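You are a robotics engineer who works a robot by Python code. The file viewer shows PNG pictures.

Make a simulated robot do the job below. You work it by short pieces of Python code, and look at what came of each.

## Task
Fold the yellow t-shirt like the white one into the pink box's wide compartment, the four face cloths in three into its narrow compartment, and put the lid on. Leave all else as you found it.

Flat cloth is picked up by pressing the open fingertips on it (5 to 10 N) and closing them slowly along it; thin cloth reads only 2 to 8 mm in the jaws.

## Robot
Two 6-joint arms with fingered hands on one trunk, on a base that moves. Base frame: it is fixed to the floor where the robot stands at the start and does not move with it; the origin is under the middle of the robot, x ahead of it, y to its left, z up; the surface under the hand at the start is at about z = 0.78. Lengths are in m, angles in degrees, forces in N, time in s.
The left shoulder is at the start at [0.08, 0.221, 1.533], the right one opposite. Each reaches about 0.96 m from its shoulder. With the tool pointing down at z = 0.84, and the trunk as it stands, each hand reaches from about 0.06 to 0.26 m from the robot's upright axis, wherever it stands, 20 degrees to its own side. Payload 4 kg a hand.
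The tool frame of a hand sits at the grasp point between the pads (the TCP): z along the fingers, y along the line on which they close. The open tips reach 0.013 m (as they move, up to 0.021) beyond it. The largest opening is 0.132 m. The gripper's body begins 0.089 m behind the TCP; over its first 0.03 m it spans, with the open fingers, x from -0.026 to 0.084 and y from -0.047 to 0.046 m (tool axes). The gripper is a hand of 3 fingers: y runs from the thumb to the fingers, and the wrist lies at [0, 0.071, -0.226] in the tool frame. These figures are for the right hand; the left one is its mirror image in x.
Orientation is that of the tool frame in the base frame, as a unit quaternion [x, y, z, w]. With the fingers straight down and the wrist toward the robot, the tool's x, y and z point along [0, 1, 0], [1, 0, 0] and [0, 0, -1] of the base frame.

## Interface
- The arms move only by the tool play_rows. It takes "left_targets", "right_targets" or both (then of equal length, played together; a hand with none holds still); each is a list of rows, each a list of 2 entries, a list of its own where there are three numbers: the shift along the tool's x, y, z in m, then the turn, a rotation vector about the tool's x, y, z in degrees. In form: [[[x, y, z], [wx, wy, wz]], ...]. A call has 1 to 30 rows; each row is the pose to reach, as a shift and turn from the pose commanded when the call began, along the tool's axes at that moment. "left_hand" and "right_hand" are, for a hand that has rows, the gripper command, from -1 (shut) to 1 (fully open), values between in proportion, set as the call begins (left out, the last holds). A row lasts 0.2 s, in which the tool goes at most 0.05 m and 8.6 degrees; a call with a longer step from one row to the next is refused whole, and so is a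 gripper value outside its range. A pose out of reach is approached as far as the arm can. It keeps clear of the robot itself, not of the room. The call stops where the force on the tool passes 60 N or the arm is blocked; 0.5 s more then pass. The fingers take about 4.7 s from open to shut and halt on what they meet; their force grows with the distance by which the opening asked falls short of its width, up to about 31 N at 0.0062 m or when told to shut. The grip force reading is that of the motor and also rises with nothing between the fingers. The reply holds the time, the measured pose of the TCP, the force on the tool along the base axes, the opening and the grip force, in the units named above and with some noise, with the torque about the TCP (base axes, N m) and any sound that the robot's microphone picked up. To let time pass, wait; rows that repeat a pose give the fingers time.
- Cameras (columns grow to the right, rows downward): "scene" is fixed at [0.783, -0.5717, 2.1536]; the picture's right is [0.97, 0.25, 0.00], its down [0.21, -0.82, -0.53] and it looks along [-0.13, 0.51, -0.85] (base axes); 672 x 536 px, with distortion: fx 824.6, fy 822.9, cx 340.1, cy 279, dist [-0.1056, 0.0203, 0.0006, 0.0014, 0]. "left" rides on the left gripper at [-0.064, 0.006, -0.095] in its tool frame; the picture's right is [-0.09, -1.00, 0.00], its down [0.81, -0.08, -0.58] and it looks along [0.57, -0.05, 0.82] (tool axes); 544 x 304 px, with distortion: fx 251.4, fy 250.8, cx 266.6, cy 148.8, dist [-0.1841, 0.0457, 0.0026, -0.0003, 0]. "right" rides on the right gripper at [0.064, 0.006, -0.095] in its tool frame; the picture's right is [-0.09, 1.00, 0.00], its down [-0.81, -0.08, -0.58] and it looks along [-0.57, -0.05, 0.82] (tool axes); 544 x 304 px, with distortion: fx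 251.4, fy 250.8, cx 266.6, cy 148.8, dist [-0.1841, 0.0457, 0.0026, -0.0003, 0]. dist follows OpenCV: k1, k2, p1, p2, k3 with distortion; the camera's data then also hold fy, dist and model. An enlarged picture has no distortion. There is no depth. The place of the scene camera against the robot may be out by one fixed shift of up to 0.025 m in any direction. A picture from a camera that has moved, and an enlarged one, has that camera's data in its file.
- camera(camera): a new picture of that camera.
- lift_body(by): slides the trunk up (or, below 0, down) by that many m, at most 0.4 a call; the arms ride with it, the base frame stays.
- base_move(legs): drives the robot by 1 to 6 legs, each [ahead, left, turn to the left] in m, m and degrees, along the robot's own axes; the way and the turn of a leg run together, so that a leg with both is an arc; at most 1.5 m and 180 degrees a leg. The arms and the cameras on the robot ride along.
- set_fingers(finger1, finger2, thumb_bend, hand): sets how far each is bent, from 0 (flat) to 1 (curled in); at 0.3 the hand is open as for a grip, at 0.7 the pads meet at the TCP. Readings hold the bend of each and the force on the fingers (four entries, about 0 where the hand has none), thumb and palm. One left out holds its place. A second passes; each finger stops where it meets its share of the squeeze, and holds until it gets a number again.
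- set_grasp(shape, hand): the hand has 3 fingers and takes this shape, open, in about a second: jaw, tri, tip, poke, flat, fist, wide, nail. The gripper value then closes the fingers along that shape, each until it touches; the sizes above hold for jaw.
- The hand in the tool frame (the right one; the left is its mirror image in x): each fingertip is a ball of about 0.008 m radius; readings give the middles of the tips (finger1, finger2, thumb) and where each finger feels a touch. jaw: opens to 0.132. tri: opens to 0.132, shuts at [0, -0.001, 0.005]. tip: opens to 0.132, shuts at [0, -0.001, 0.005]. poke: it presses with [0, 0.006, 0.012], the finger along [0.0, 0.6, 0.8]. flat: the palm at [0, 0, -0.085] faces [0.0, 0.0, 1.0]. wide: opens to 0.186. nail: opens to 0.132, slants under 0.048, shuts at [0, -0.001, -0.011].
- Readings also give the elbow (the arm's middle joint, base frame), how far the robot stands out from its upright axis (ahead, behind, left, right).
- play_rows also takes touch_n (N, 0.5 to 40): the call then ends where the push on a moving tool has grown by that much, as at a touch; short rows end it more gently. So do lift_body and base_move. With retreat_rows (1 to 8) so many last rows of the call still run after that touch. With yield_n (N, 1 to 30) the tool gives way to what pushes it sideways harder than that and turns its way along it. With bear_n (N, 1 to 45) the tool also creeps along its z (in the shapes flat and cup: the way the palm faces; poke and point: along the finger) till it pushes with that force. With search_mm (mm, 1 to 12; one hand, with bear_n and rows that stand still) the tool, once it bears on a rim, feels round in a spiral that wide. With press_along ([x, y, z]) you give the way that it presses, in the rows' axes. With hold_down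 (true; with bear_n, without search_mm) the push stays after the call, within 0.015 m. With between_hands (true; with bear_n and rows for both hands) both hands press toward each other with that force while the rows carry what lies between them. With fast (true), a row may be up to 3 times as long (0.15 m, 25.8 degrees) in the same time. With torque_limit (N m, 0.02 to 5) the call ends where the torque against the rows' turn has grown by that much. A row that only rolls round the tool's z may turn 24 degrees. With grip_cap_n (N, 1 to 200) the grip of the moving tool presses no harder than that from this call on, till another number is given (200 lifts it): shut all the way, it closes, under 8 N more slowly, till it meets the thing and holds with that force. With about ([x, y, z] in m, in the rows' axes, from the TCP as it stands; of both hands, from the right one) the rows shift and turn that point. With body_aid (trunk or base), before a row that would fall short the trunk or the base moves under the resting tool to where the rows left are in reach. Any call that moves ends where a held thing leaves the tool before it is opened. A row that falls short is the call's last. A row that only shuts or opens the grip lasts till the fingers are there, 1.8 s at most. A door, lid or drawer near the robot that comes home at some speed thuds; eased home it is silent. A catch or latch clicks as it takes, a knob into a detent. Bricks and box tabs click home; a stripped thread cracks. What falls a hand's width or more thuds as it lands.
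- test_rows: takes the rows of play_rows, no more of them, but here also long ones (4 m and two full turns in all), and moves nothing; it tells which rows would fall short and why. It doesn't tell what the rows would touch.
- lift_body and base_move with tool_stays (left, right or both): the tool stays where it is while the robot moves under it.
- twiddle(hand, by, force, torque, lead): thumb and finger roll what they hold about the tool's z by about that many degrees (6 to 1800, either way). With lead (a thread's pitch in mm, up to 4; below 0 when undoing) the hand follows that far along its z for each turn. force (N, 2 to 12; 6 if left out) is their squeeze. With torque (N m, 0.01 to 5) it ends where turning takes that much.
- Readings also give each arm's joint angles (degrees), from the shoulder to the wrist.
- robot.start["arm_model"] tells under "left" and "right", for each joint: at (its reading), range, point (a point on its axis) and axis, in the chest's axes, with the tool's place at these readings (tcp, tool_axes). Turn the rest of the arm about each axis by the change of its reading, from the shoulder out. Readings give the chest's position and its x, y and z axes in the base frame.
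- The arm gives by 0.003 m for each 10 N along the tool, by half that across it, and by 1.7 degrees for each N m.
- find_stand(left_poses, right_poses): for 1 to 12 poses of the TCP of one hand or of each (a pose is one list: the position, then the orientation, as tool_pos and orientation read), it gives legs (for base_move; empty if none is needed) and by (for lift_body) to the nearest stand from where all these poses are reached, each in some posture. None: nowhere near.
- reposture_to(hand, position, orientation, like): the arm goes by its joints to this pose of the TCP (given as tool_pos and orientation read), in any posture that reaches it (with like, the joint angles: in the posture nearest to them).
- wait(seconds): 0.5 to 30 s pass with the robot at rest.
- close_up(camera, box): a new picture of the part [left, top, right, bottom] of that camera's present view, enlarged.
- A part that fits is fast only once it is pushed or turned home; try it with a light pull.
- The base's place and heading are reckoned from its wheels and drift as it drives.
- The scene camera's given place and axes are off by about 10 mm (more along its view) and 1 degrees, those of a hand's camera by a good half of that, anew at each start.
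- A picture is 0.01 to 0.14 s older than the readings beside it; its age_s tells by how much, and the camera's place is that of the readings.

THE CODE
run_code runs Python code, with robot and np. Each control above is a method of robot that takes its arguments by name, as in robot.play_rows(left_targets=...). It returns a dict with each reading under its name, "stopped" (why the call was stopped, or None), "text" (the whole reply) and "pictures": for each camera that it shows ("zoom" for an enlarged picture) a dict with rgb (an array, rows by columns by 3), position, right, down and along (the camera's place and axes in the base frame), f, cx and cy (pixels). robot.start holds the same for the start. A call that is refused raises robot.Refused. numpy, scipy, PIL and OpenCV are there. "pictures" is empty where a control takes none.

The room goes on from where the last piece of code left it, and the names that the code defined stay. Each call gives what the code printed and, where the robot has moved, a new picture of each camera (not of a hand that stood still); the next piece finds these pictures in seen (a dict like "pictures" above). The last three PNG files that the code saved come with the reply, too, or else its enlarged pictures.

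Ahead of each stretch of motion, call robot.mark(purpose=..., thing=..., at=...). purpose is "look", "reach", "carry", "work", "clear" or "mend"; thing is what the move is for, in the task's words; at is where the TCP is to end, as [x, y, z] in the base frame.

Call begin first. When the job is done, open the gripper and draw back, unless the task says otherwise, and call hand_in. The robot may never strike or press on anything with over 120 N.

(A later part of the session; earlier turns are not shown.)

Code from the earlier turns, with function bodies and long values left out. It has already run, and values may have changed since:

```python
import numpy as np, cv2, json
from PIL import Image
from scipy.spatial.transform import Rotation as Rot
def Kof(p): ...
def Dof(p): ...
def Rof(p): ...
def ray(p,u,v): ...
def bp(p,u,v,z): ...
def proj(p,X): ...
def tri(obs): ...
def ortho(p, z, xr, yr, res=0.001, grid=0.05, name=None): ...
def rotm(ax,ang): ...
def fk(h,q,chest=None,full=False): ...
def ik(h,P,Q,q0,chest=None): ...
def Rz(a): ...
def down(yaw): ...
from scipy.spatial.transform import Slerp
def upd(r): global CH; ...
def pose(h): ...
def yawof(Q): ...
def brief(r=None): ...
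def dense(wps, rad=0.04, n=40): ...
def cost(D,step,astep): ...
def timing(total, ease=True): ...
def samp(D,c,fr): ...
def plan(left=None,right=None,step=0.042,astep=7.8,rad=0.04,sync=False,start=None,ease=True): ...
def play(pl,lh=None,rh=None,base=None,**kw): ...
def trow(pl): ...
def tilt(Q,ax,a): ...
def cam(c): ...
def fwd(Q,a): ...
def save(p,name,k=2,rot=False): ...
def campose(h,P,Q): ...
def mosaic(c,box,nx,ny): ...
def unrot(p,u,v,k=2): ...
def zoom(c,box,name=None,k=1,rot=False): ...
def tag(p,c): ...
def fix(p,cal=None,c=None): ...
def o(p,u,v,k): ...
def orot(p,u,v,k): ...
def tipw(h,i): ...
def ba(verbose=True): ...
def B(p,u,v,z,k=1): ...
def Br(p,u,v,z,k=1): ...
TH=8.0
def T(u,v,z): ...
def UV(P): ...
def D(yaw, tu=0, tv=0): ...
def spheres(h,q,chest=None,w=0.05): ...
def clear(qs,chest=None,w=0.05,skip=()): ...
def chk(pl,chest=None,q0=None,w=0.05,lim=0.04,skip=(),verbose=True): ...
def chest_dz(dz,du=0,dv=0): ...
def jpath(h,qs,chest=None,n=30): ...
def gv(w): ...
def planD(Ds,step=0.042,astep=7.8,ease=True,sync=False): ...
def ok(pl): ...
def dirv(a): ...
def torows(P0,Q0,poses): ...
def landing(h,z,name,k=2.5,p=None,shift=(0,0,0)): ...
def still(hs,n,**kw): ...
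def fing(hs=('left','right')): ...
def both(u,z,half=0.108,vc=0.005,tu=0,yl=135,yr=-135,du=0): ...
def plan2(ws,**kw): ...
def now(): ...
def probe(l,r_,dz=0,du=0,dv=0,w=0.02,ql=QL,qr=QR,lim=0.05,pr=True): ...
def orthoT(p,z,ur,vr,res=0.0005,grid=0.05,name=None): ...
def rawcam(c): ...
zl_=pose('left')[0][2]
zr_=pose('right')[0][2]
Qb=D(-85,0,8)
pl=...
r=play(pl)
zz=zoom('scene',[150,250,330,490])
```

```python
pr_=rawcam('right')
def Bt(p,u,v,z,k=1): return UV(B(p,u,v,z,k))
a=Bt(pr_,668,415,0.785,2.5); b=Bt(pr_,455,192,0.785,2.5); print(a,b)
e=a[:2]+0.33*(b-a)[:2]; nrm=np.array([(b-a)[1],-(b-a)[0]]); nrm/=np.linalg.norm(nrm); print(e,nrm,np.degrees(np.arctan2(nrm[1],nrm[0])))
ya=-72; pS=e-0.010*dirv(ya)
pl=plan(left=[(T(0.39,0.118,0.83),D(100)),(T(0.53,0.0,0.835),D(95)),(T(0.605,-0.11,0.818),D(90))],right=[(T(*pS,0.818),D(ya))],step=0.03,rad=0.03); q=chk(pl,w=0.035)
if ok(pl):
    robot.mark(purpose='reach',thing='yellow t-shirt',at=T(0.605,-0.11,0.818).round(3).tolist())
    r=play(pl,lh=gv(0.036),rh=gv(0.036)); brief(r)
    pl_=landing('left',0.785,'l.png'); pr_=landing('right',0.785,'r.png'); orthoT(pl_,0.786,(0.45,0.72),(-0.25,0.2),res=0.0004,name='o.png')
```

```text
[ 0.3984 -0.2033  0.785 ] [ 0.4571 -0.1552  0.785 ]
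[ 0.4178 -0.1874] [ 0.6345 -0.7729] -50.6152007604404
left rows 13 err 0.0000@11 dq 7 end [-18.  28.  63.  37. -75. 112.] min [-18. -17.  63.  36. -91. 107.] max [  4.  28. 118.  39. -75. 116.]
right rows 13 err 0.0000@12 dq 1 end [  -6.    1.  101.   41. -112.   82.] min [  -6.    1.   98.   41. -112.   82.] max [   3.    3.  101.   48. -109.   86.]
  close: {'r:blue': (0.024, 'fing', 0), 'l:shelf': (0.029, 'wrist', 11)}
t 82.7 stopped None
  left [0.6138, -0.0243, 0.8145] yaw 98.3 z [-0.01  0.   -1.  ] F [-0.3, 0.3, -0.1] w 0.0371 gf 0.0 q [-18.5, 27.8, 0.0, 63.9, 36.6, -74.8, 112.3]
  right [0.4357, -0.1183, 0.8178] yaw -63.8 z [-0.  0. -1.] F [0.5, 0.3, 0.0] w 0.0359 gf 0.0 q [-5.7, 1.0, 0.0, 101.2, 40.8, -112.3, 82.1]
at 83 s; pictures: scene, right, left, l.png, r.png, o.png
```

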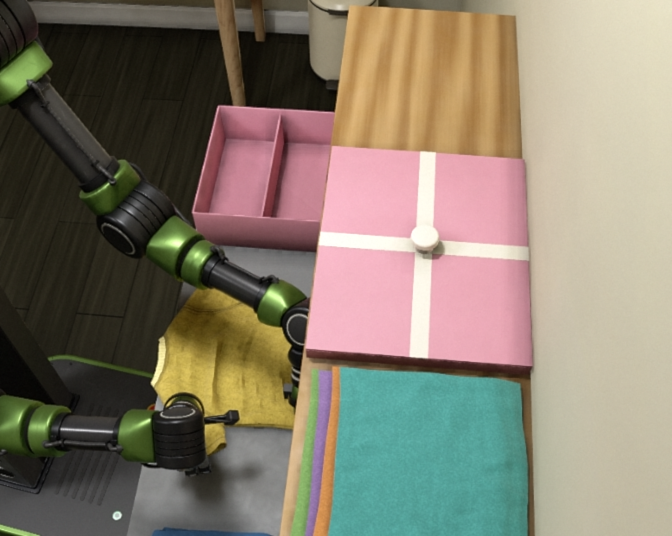

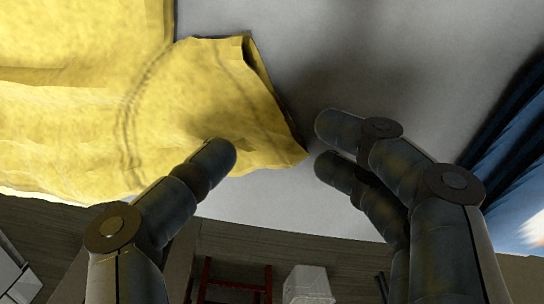

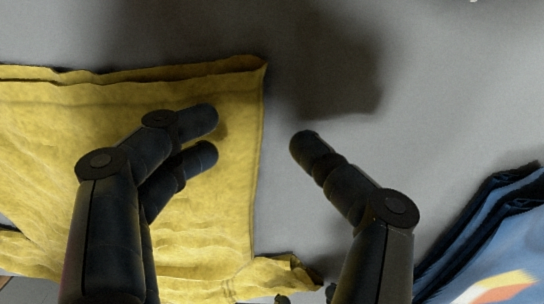

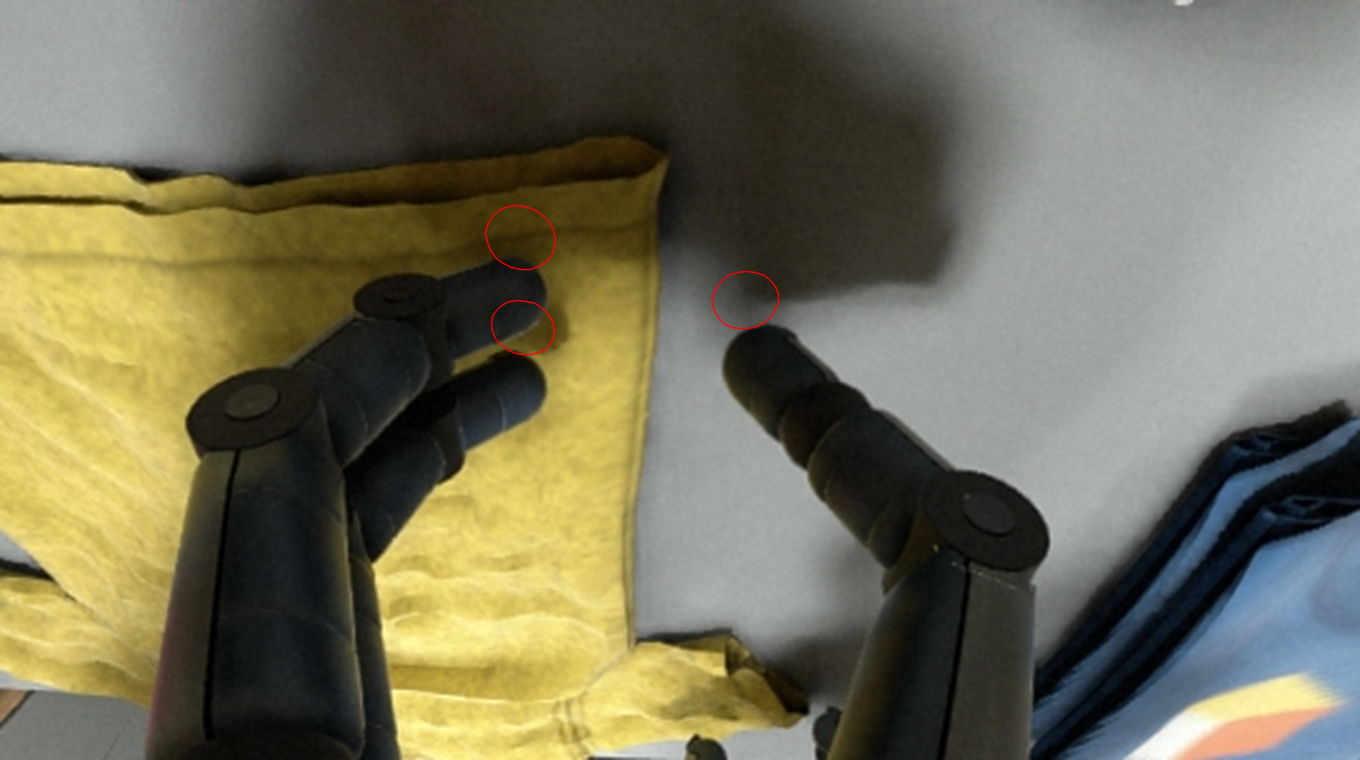

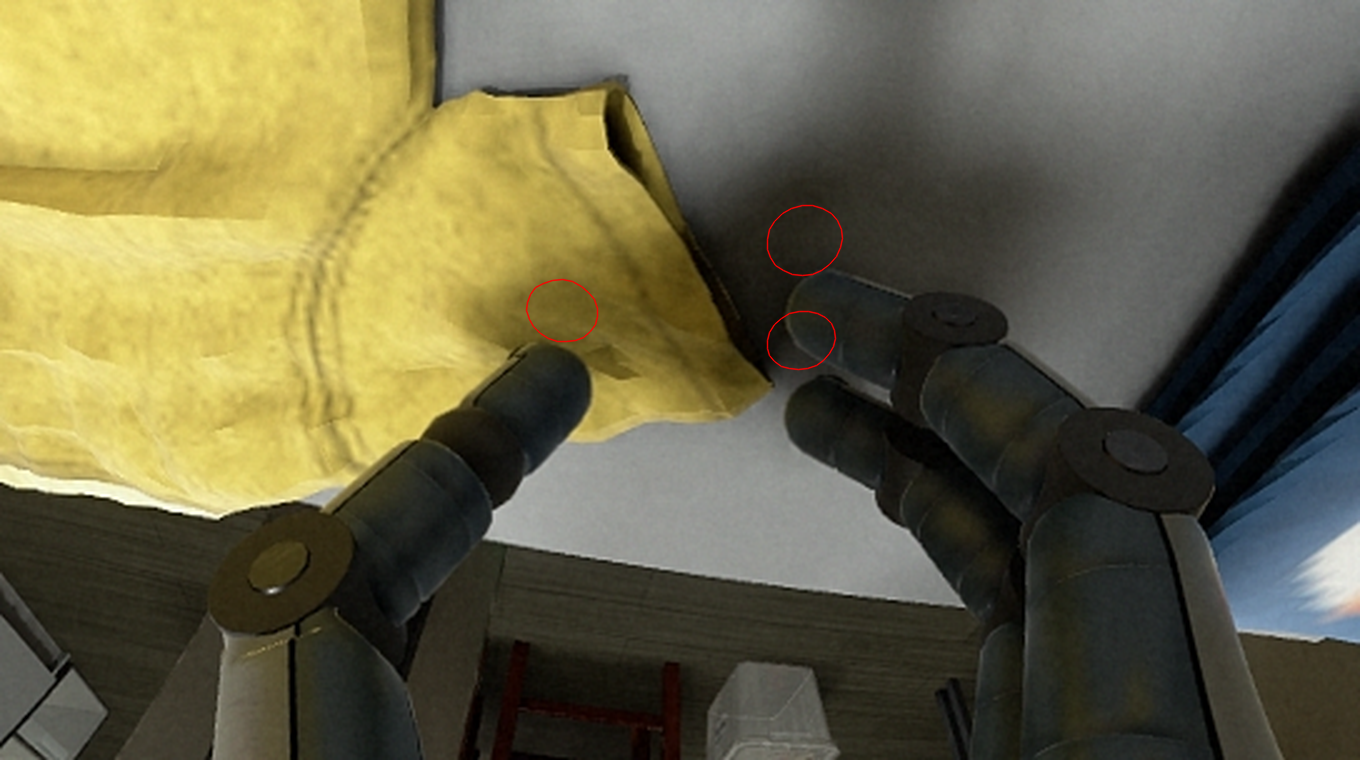

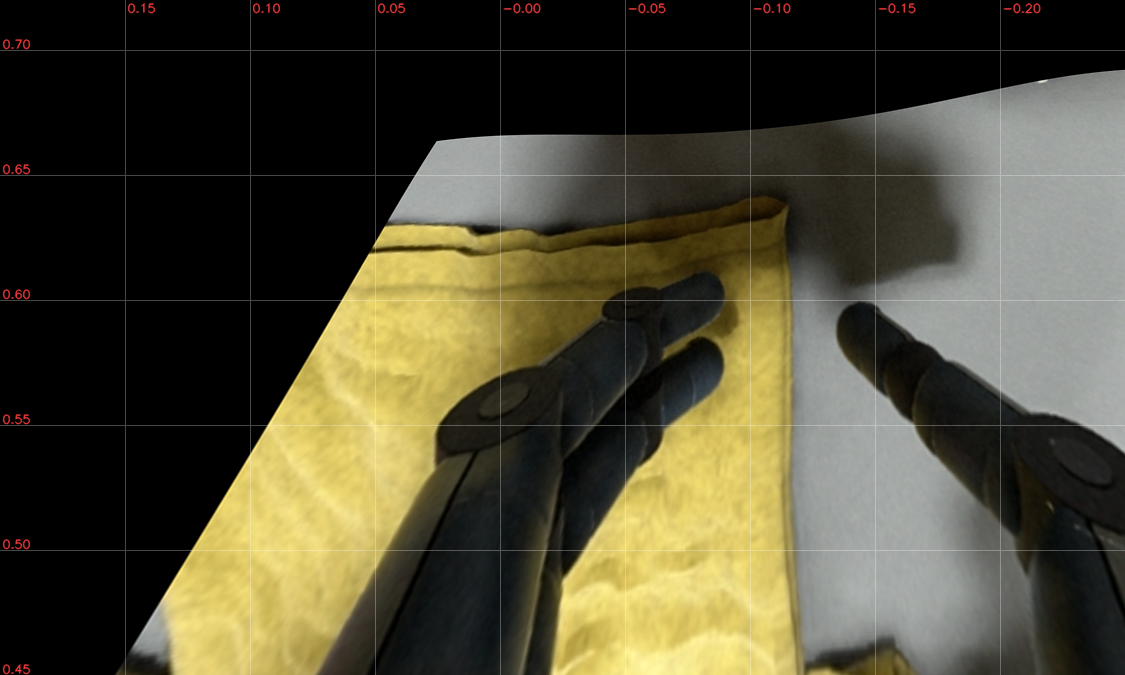

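```python
def arc(p0,p1,z0,z1,zp,Q0,Q1,n=12,pw=1.0):
    out=[]; sl=Slerp([0,1],Rot.from_matrix([Q0,Q1]))
    for t in np.linspace(0,1,n+1)[1:]:
        a=(1-np.cos(np.pi*t))/2; p=np.array(p0)*(1-a)+np.array(p1)*a
        zb=z0*(1-a)+z1*a; z=zb+(zp-(z0+z1)/2)*np.sin(np.pi*t)
        out.append((T(p[0],p[1],z),sl(a**pw).as_matrix()))
    return out
st={'left':(T(0.607,-0.092,0.795),D(90)),'right':(T(0.41,-0.162,0.795),D(-72))}
for tl,tr,yr in((-50,-35,-90),(-50,-25,-90),(-55,-35,-80),(-55,-30,-100)):
    pl=plan(left=arc([0.607,-0.092],[0.607,-0.027],0.795,0.817,0.822,D(90),D(90,0,tl)),right=arc([0.41,-0.162],[0.408,0.046],0.795,0.815,0.865,D(-72),D(yr,0,tr)),start=st,sync=True,step=0.022,rad=0)
    chk(pl,w=0.003)
```

```text
left rows 14 err 0.0000@5 dq 6 end [  6.  24.  47.  91. -88.  71.] min [-16.  20.  47.  38. -88.  71.] max [  6.  27.  68.  91. -74. 108.]
right rows 14 err 0.0000@4 dq 6 end [-52.  19.  78.   4. -93. 134.] min [ -52.    0.   78.    4. -109.   83.] max [ -9.  19. 108.  40. -93. 134.]
  close: {'arms': (-0.013, 'fore-hand', 13), 'l:table': (0.03, 'fing', 13), 'l:bR': (0.031, 'wrist', 13)}
left rows 14 err 0.0000@5 dq 6 end [  6.  24.  47.  91. -88.  71.] min [-16.  20.  47.  38. -88.  71.] max [  6.  27.  68.  91. -74. 108.]
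right rows 14 err 0.0000@4 dq 5 end [-49.  14.  85.  11. -90. 132.] min [ -49.    0.   85.   11. -109.   83.] max [ -9.  14. 108.  40. -90. 132.]
  close: {'arms': (0.013, 'fore-hand', 13), 'l:table': (0.03, 'fing', 13), 'l:bR': (0.031, 'wrist', 13)}
left rows 14 err 0.0000@4 dq 6 end [  7.  26.  39.  95. -91.  66.] min [-16.  20.  39.  38. -91.  66.] max [  7.  27.  68.  95. -74. 108.]
right rows 14 err 0.0000@4 dq 6 end [-51.  20.  75.   8. -97. 126.] min [ -51.    0.   75.    8. -110.   83.] max [ -9.  20. 107.  40. -97. 126.]
  close: {'arms': (-0.009, 'fore-hand', 13), 'l:table': (0.025, 'fing', 13), 'l:bR': (0.02, 'wrist', 13)}
left rows 14 err 0.0000@4 dq 6 end [  7.  26.  39.  95. -91.  66.] min [-16.  20.  39.  38. -91.  66.] max [  7.  27.  68.  95. -74. 108.]
right rows 14 err 0.0000@5 dq 6 end [-51.  15.  84.   2. -87. 142.] min [ -51.    0.   84.    2. -109.   83.] max [ -9.  15. 109.  40. -87. 142.]
  close: {'arms': (0.003, 'fore-hand', 13), 'l:table': (0.025, 'fing', 13), 'l:bR': (0.02, 'wrist', 13)}
at 83 s; pictures: none, as the robot has not moved
```

```python
def pinch(spec,w0,f=7,zc=0.799,n=7):
    # spec: hand -> (u,v,Q,slide) ; slide = shift along tool y while shutting
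    pl=plan(**{h:[(T(s[0],s[1],zc),s[2])] for h,s in spec.items()},step=0.012); r=play(pl)
    r=still(list(spec),3,bear_n=f); brief(r)
    m=max(2,int(round(w0/0.028/0.2)))
    args={}
    for h,s in spec.items():
        args[h+'_targets']=[[[0,s[3]*min(1,(i+1)/m),0],[0,0,0]] for i in range(m+2)]; args[h+'_hand']=-1
    r=upd(robot.play_rows(**args,bear_n=f)); brief(r); fing(list(spec)); return r
robot.mark(purpose='reach',thing='yellow t-shirt',at=T(0.61,-0.092,0.795).round(3).tolist())
r=pinch({'left':(0.611,-0.11,D(90),0.016),'right':(pS[0],pS[1],D(ya),-0.016)},0.036)
zoom('left',[170,50,390,230],'l.png',2); zoom('right',[150,50,370,230],'r.png',2);
```

```text
t 84.8 stopped None
  left [0.6212, -0.0237, 0.7954] yaw 98.3 z [ 0.01  0.   -1.  ] F [-0.8, 1.3, 9.3] w 0.0374 gf 0.0 q [-18.3, 29.4, 0.0, 57.8, 37.3, -70.9, 109.0]
  right [0.4352, -0.1181, 0.7948] yaw -63.8 z [-0.  0. -1.] F [-1.6, -0.9, 8.8] w 0.0374 gf 0.1 q [-5.8, 1.0, 0.0, 97.3, 39.8, -109.4, 79.5]
t 87.0 stopped None
  left [0.6195, -0.0076, 0.7952] yaw 98.1 z [ 0.01 -0.   -1.  ] F [-0.6, 0.9, 7.9] w 0.0 gf 31.2 q [-16.7, 27.9, 0.0, 60.3, 37.8, -72.5, 108.1]
  right [0.4292, -0.1037, 0.7951] yaw -63.8 z [ 0. -0. -1.] F [0.4, 0.7, 5.5] w 0.0 gf 31.1 q [-8.1, 0.2, 0.0, 98.3, 39.8, -108.0, 81.4]
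   left tips [[-0.0123, 0.0061, 0.0051], [0.0114, 0.0051, 0.0037], [-0.0004, -0.0045, 0.0054]] ff [0.1, 0.0, 0.0, 0.1, 0.0, 0.1]
   right tips [[0.0117, 0.0017, 0.0065], [-0.0117, 0.0044, 0.0043], [0.0002, -0.0072, 0.0034]] ff [1.1, 0.1, 0.0, 0.1, 0.1, 0.0]
at 87 s; pictures: scene, right, left, l.png, r.png
```

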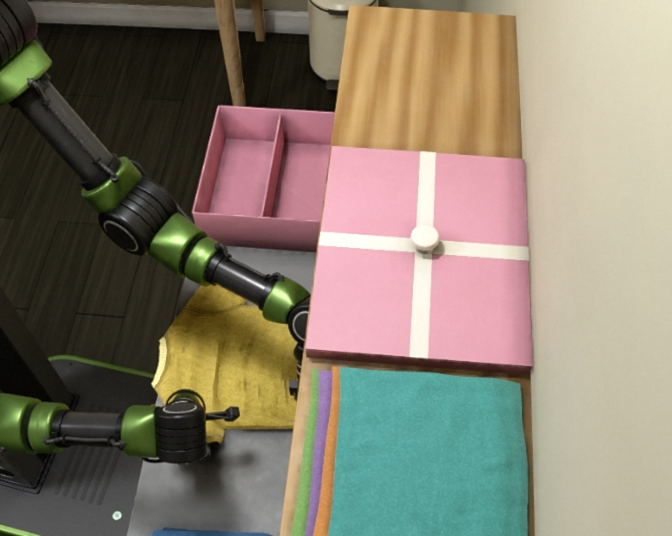

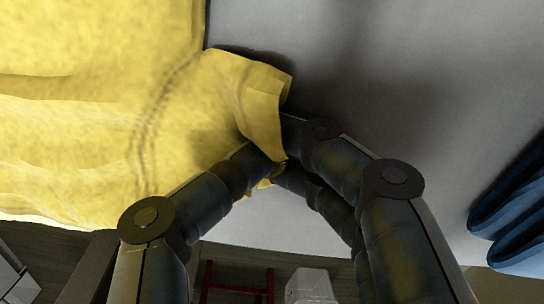

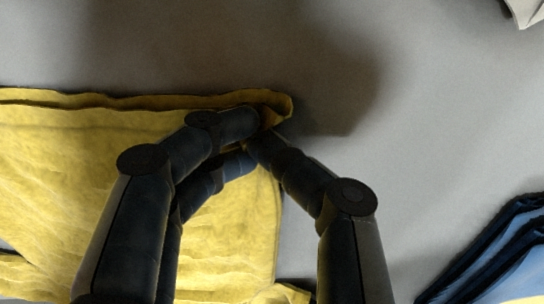

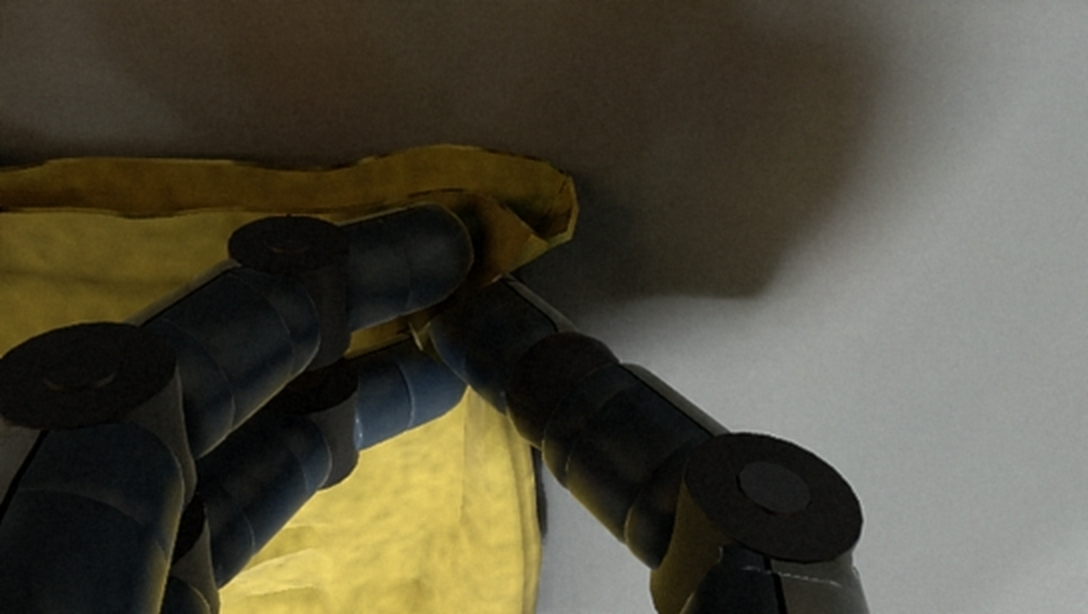

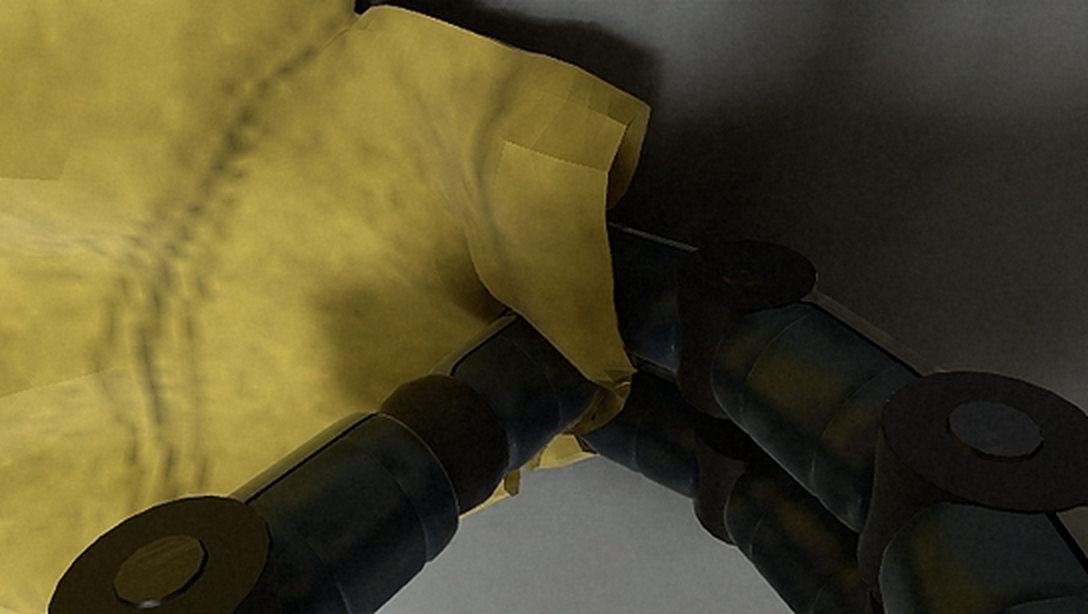

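```python
l0=UV(pose('left')[0]); r0=UV(pose('right')[0]); print(l0,r0)
plf=plan(left=arc(l0[:2],[0.611,-0.027],0.795,0.817,0.824,D(90),D(90,0,-50)),right=arc(r0[:2],[0.41,0.044],0.795,0.817,0.868,D(-72),D(-90,0,-20)),sync=True,step=0.022,rad=0)
chk(plf,w=0.003)
if ok(plf):
    robot.mark(purpose='work',thing='yellow t-shirt',at=T(0.41,0.044,0.817).round(3).tolist())
    r=play({h:plf[h][:5] for h in plf}); brief(r)
    zoom('left',[100,20,450,260],'l.png',2); zoom('right',[100,20,450,260],'r.png',2);
```

```text
[ 0.6124 -0.0937  0.7952] [ 0.4106 -0.1624  0.7951]
left rows 14 err 0.0000@5 dq 6 end [  6.  25.  45.  91. -88.  70.] min [-16.  21.  45.  38. -88.  70.] max [  6.  28.  67.  91. -73. 108.]
right rows 14 err 0.0000@5 dq 5 end [-46.  12.  88.  16. -88. 129.] min [ -46.    0.   88.   16. -110.   83.] max [ -9.  12. 108.  40. -88. 129.]
  close: {'arms': (0.027, 'fore-hand', 12), 'l:table': (0.03, 'fing', 13), 'l:bR': (0.031, 'wrist', 13)}
t 88.9 stopped None
  left [0.6158, 0.0112, 0.8151] yaw 97.7 z [ 0.03 -0.25 -0.97] F [0.2, -0.2, -0.4] w 0.0 gf 30.7 q [-9.4, 23.0, 0.0, 67.3, 53.2, -76.2, 100.4]
  right [0.4197, -0.0437, 0.8548] yaw -69.4 z [ 0.02 -0.1  -0.99] F [0.3, -0.4, -0.1] w 0.0 gf 30.6 q [-20.6, 1.2, 0.0, 108.3, 35.8, -106.5, 101.6]
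at 90 s; pictures: scene, right, left, l.png, r.png
```

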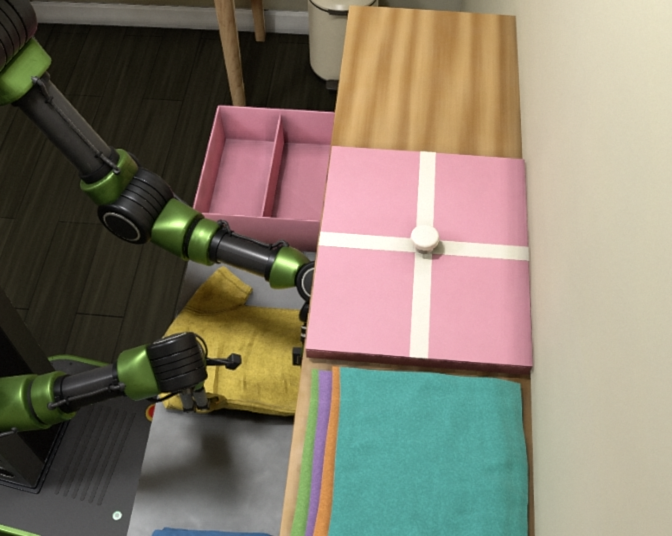

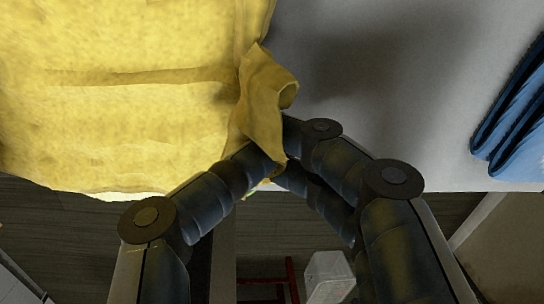

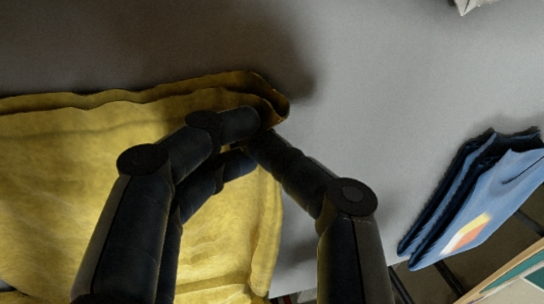

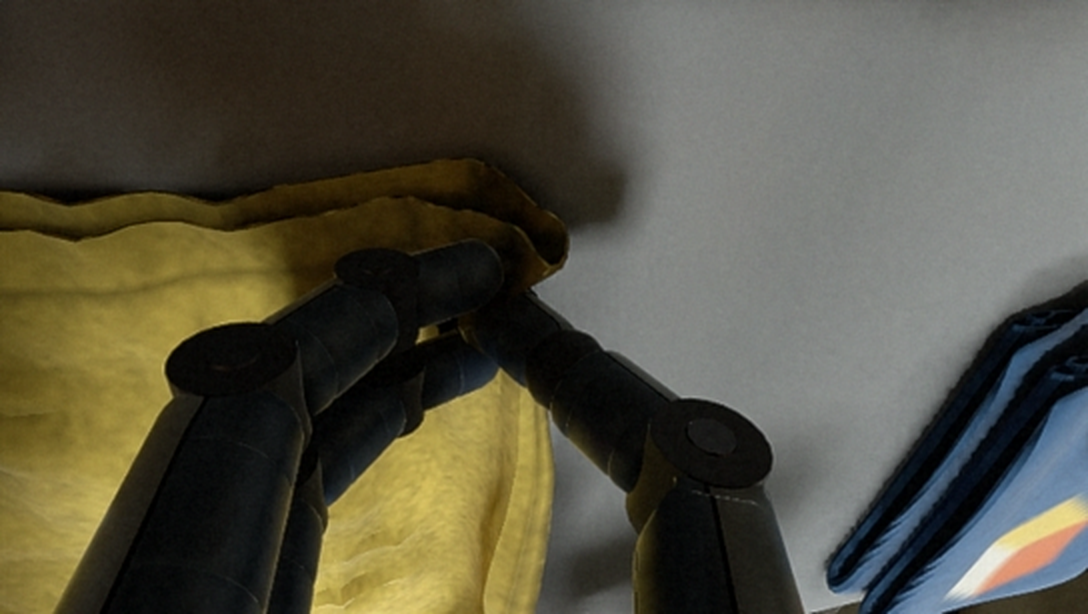

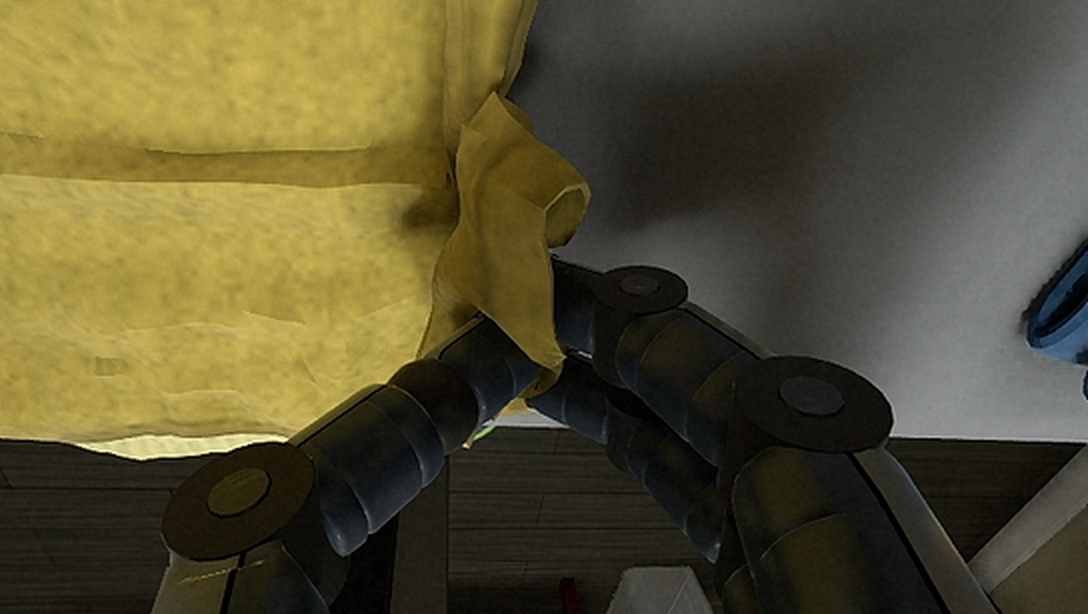

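```python
r=play({h:plf[h][5:] for h in plf}); brief(r)
zoom('left',[0,0,544,304],'l.png',2.5); zoom('right',[0,0,544,304],'r.png',2.5)
zz=zoom('scene',[150,250,330,470]); orthoT(zz,0.787,(0.25,0.62),(-0.27,0.27),name='o.png');
```

```text
t 92.0 stopped None
  left [0.6083, 0.0596, 0.8162] yaw 98.1 z [ 0.1  -0.76 -0.64] F [0.0, -0.4, -0.8] w 0.0 gf 30.7 q [6.2, 24.4, 0.0, 46.3, 90.6, -88.5, 70.7]
  right [0.4004, 0.1012, 0.8166] yaw -81.9 z [ 0.05 -0.34 -0.94] F [0.2, 0.0, 0.2] w 0.0 gf 30.9 q [-46.4, 12.0, 0.0, 89.2, 15.4, -88.4, 129.5]
at 92 s; pictures: scene, right, left, l.png, r.png, o.png
```

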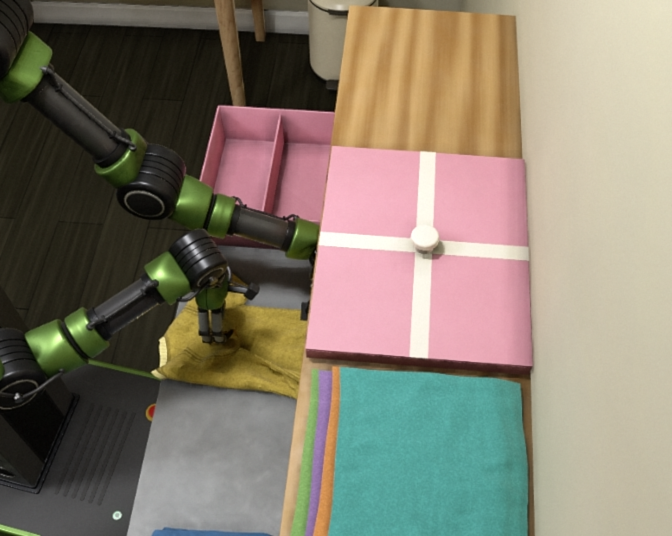

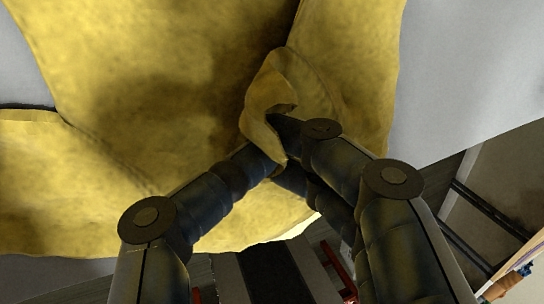

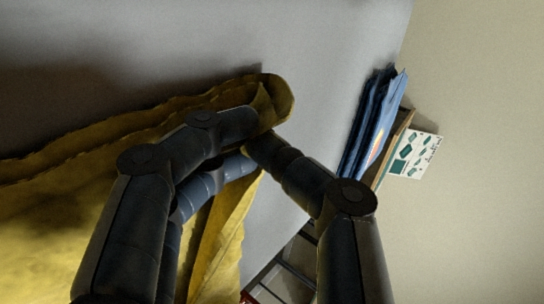

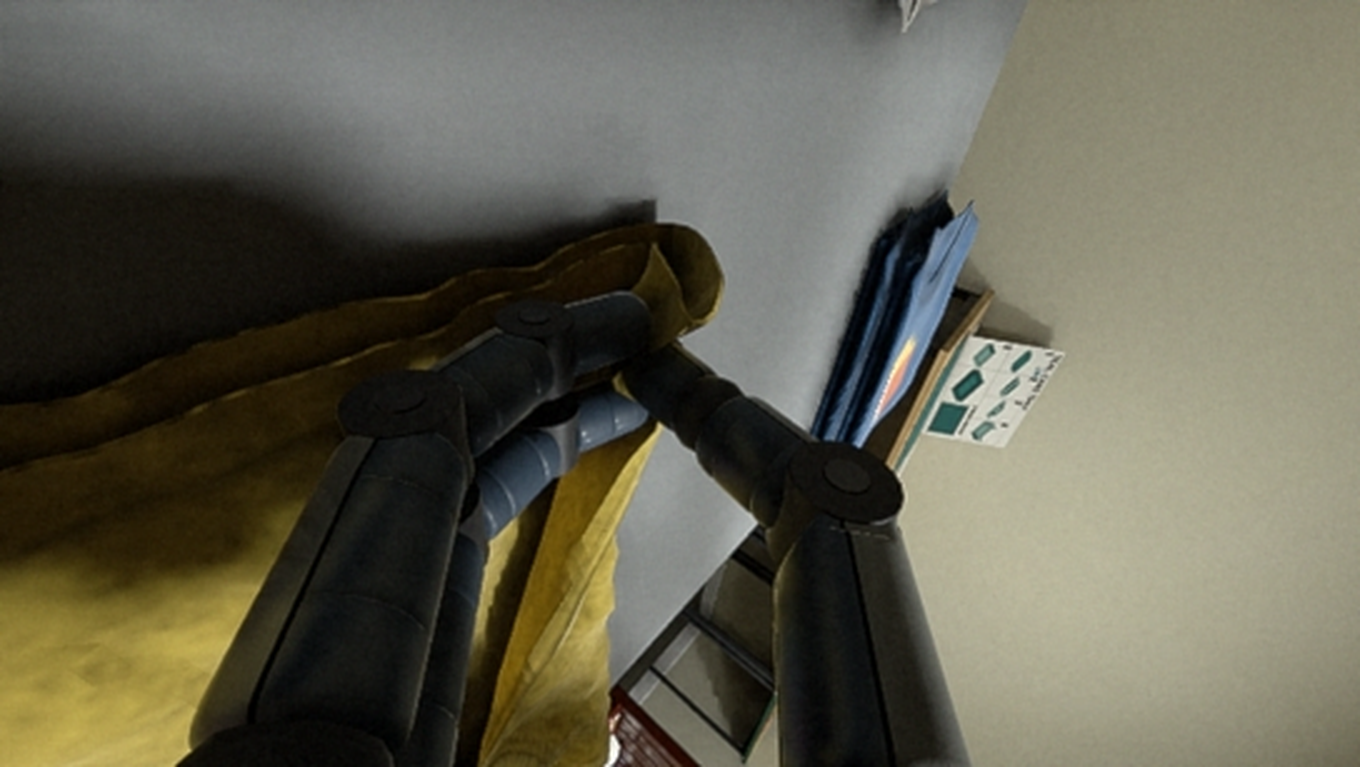

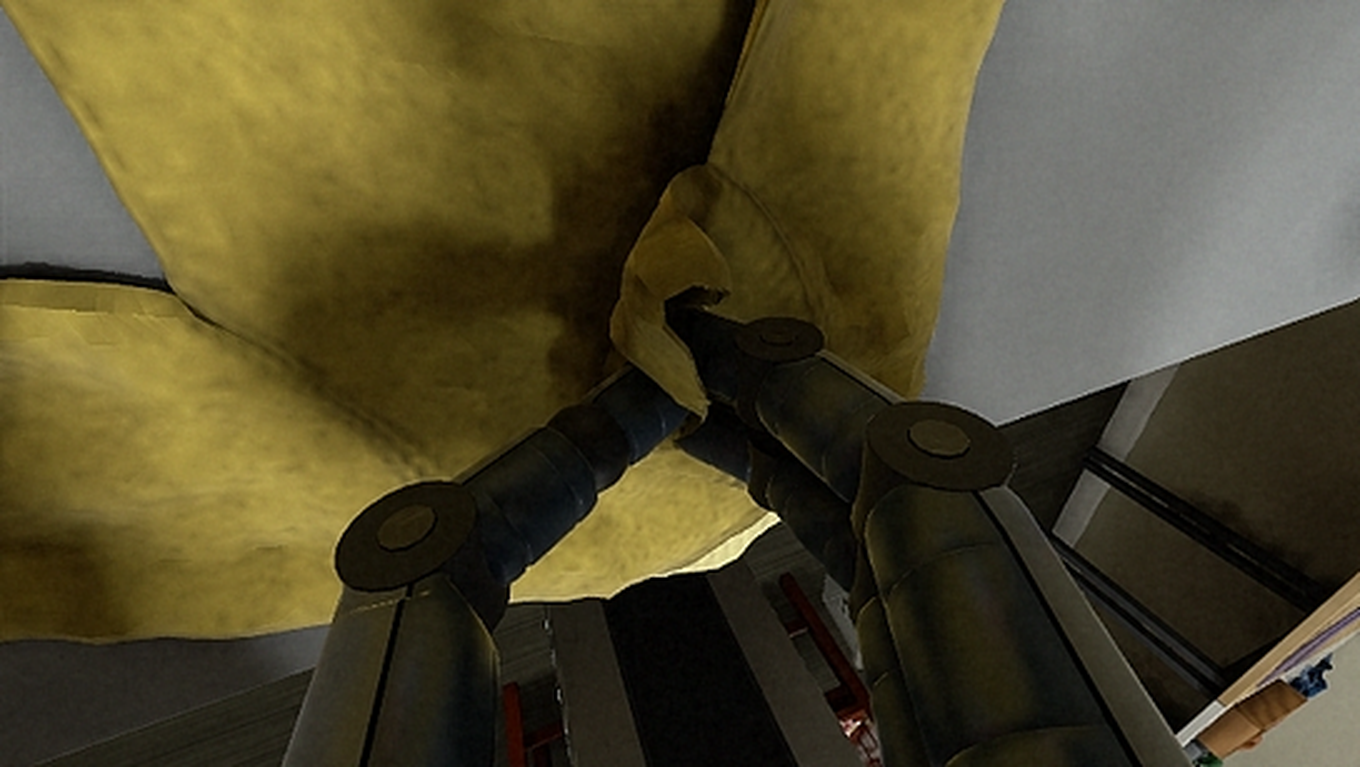

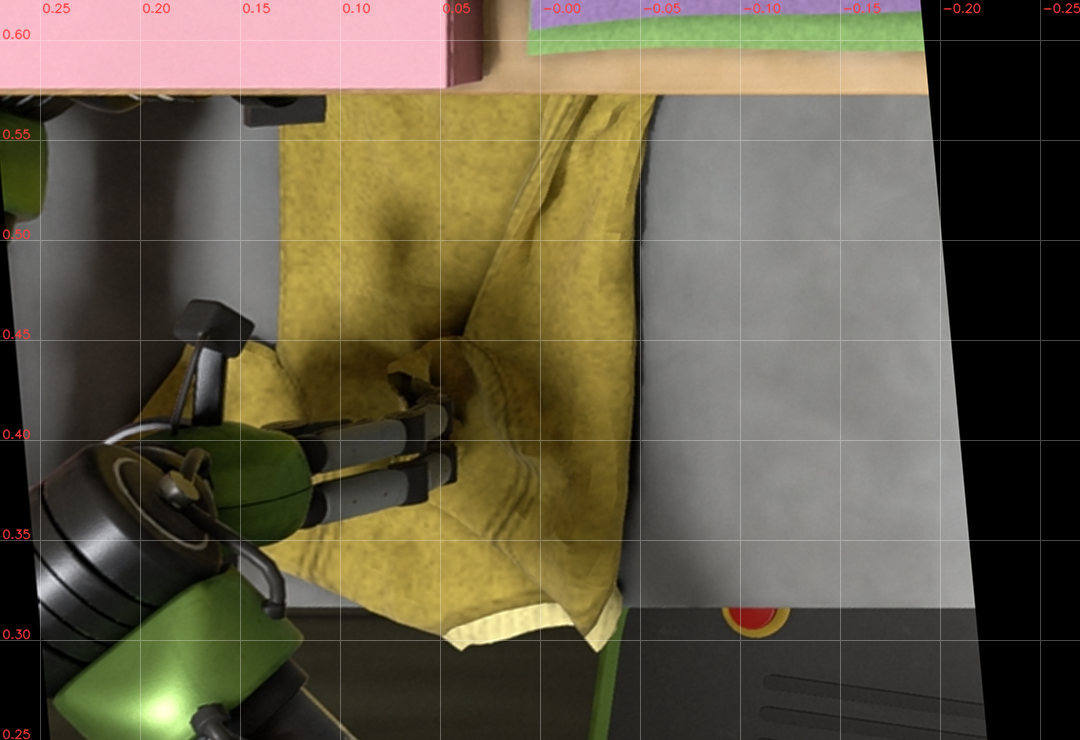

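```python
zcard=zoom('left',[365,110,445,190]); im=Image.fromarray(zcard['rgb']).resize((1360,767),Image.LANCZOS).rotate(105,expand=True); im.save('z1.png')
zc2=zoom('left',[310,60,470,230]); Image.fromarray(zc2['rgb']).resize((1360,767),Image.LANCZOS).rotate(105,expand=True).save('z2.png')
print(UV(fix(zcard)['position']), Rz(-TH)@ray(fix(zcard),272,153))
```

```text
[0.6823 0.0524 0.8819] [-0.4492 -0.8934 -0.0127]
at 92 s; pictures: z1.png, z2.png
```

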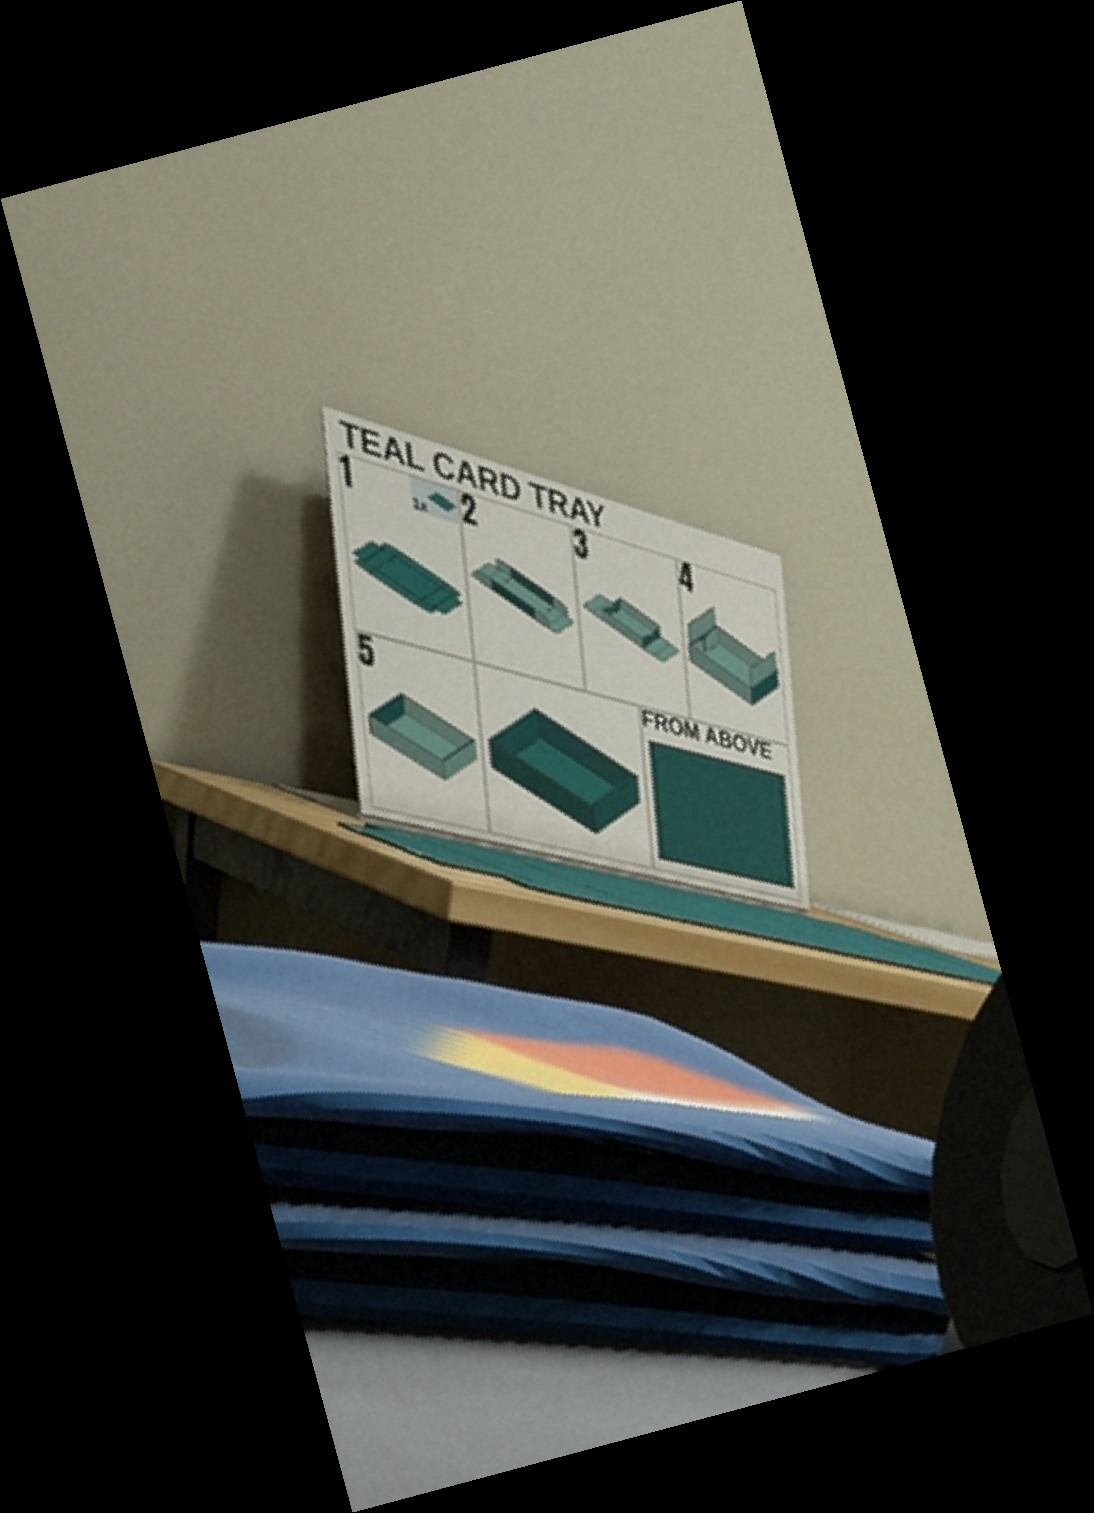

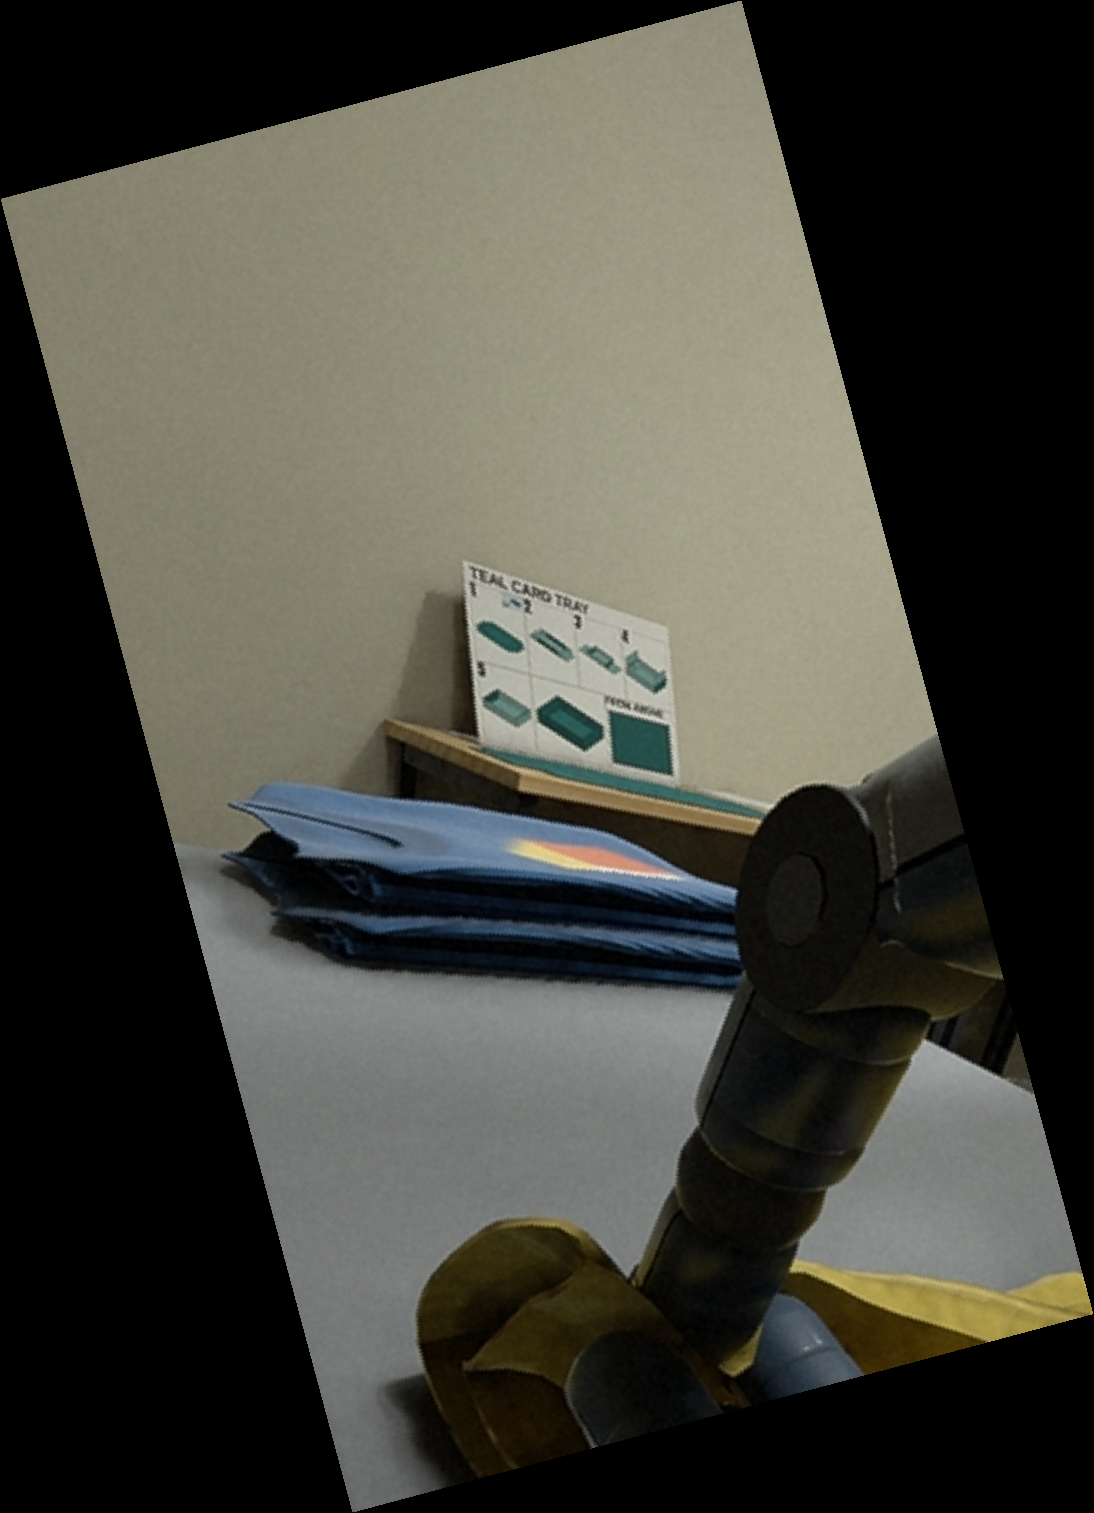

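```python
pl=plan(left=[(T(0.611,-0.023,0.812),D(90,0,-50))],right=[(T(0.41,0.012,0.815),D(-90,0,-30))],step=0.012,astep=4); chk(pl,w=0.003)
if ok(pl):
    robot.mark(purpose='work',thing='yellow t-shirt',at=T(0.41,0.012,0.815).round(3).tolist())
    r=play(pl); brief(r)
    zz=zoom('scene',[150,250,330,470]); orthoT(zz,0.79,(0.25,0.62),(-0.27,0.27),name='o.png');
```

```text
left rows 4 err 0.0000@3 dq 0 end [  7.  25.  44.  90. -89.  69.] min [  6.  25.  44.  90. -89.  69.] max [  7.  25.  45.  91. -88.  70.]
right rows 4 err 0.0000@2 dq 3 end [-47.  13.  87.   8. -93. 130.] min [-47.  12.  87.   8. -93. 129.] max [-46.  13.  88.  14. -89. 130.]
  close: {'l:table': (0.025, 'fing', 3), 'l:bR': (0.026, 'wrist', 2), 'arms': (0.03, 'fore-hand', 0)}
t 93.5 stopped None
  left [0.6085, 0.0619, 0.812] yaw 98.1 z [ 0.1  -0.76 -0.64] F [0.3, -0.5, -0.9] w 0.0 gf 30.7 q [6.5, 24.9, 0.0, 44.6, 90.5, -88.7, 69.5]
  right [0.4043, 0.069, 0.8153] yaw -82.2 z [ 0.07 -0.5  -0.86] F [-0.8, 0.3, 0.0] w 0.0 gf 30.9 q [-47.3, 12.8, 0.0, 87.0, 7.4, -93.3, 130.3]
at 94 s; pictures: scene, right, left, o.png
```

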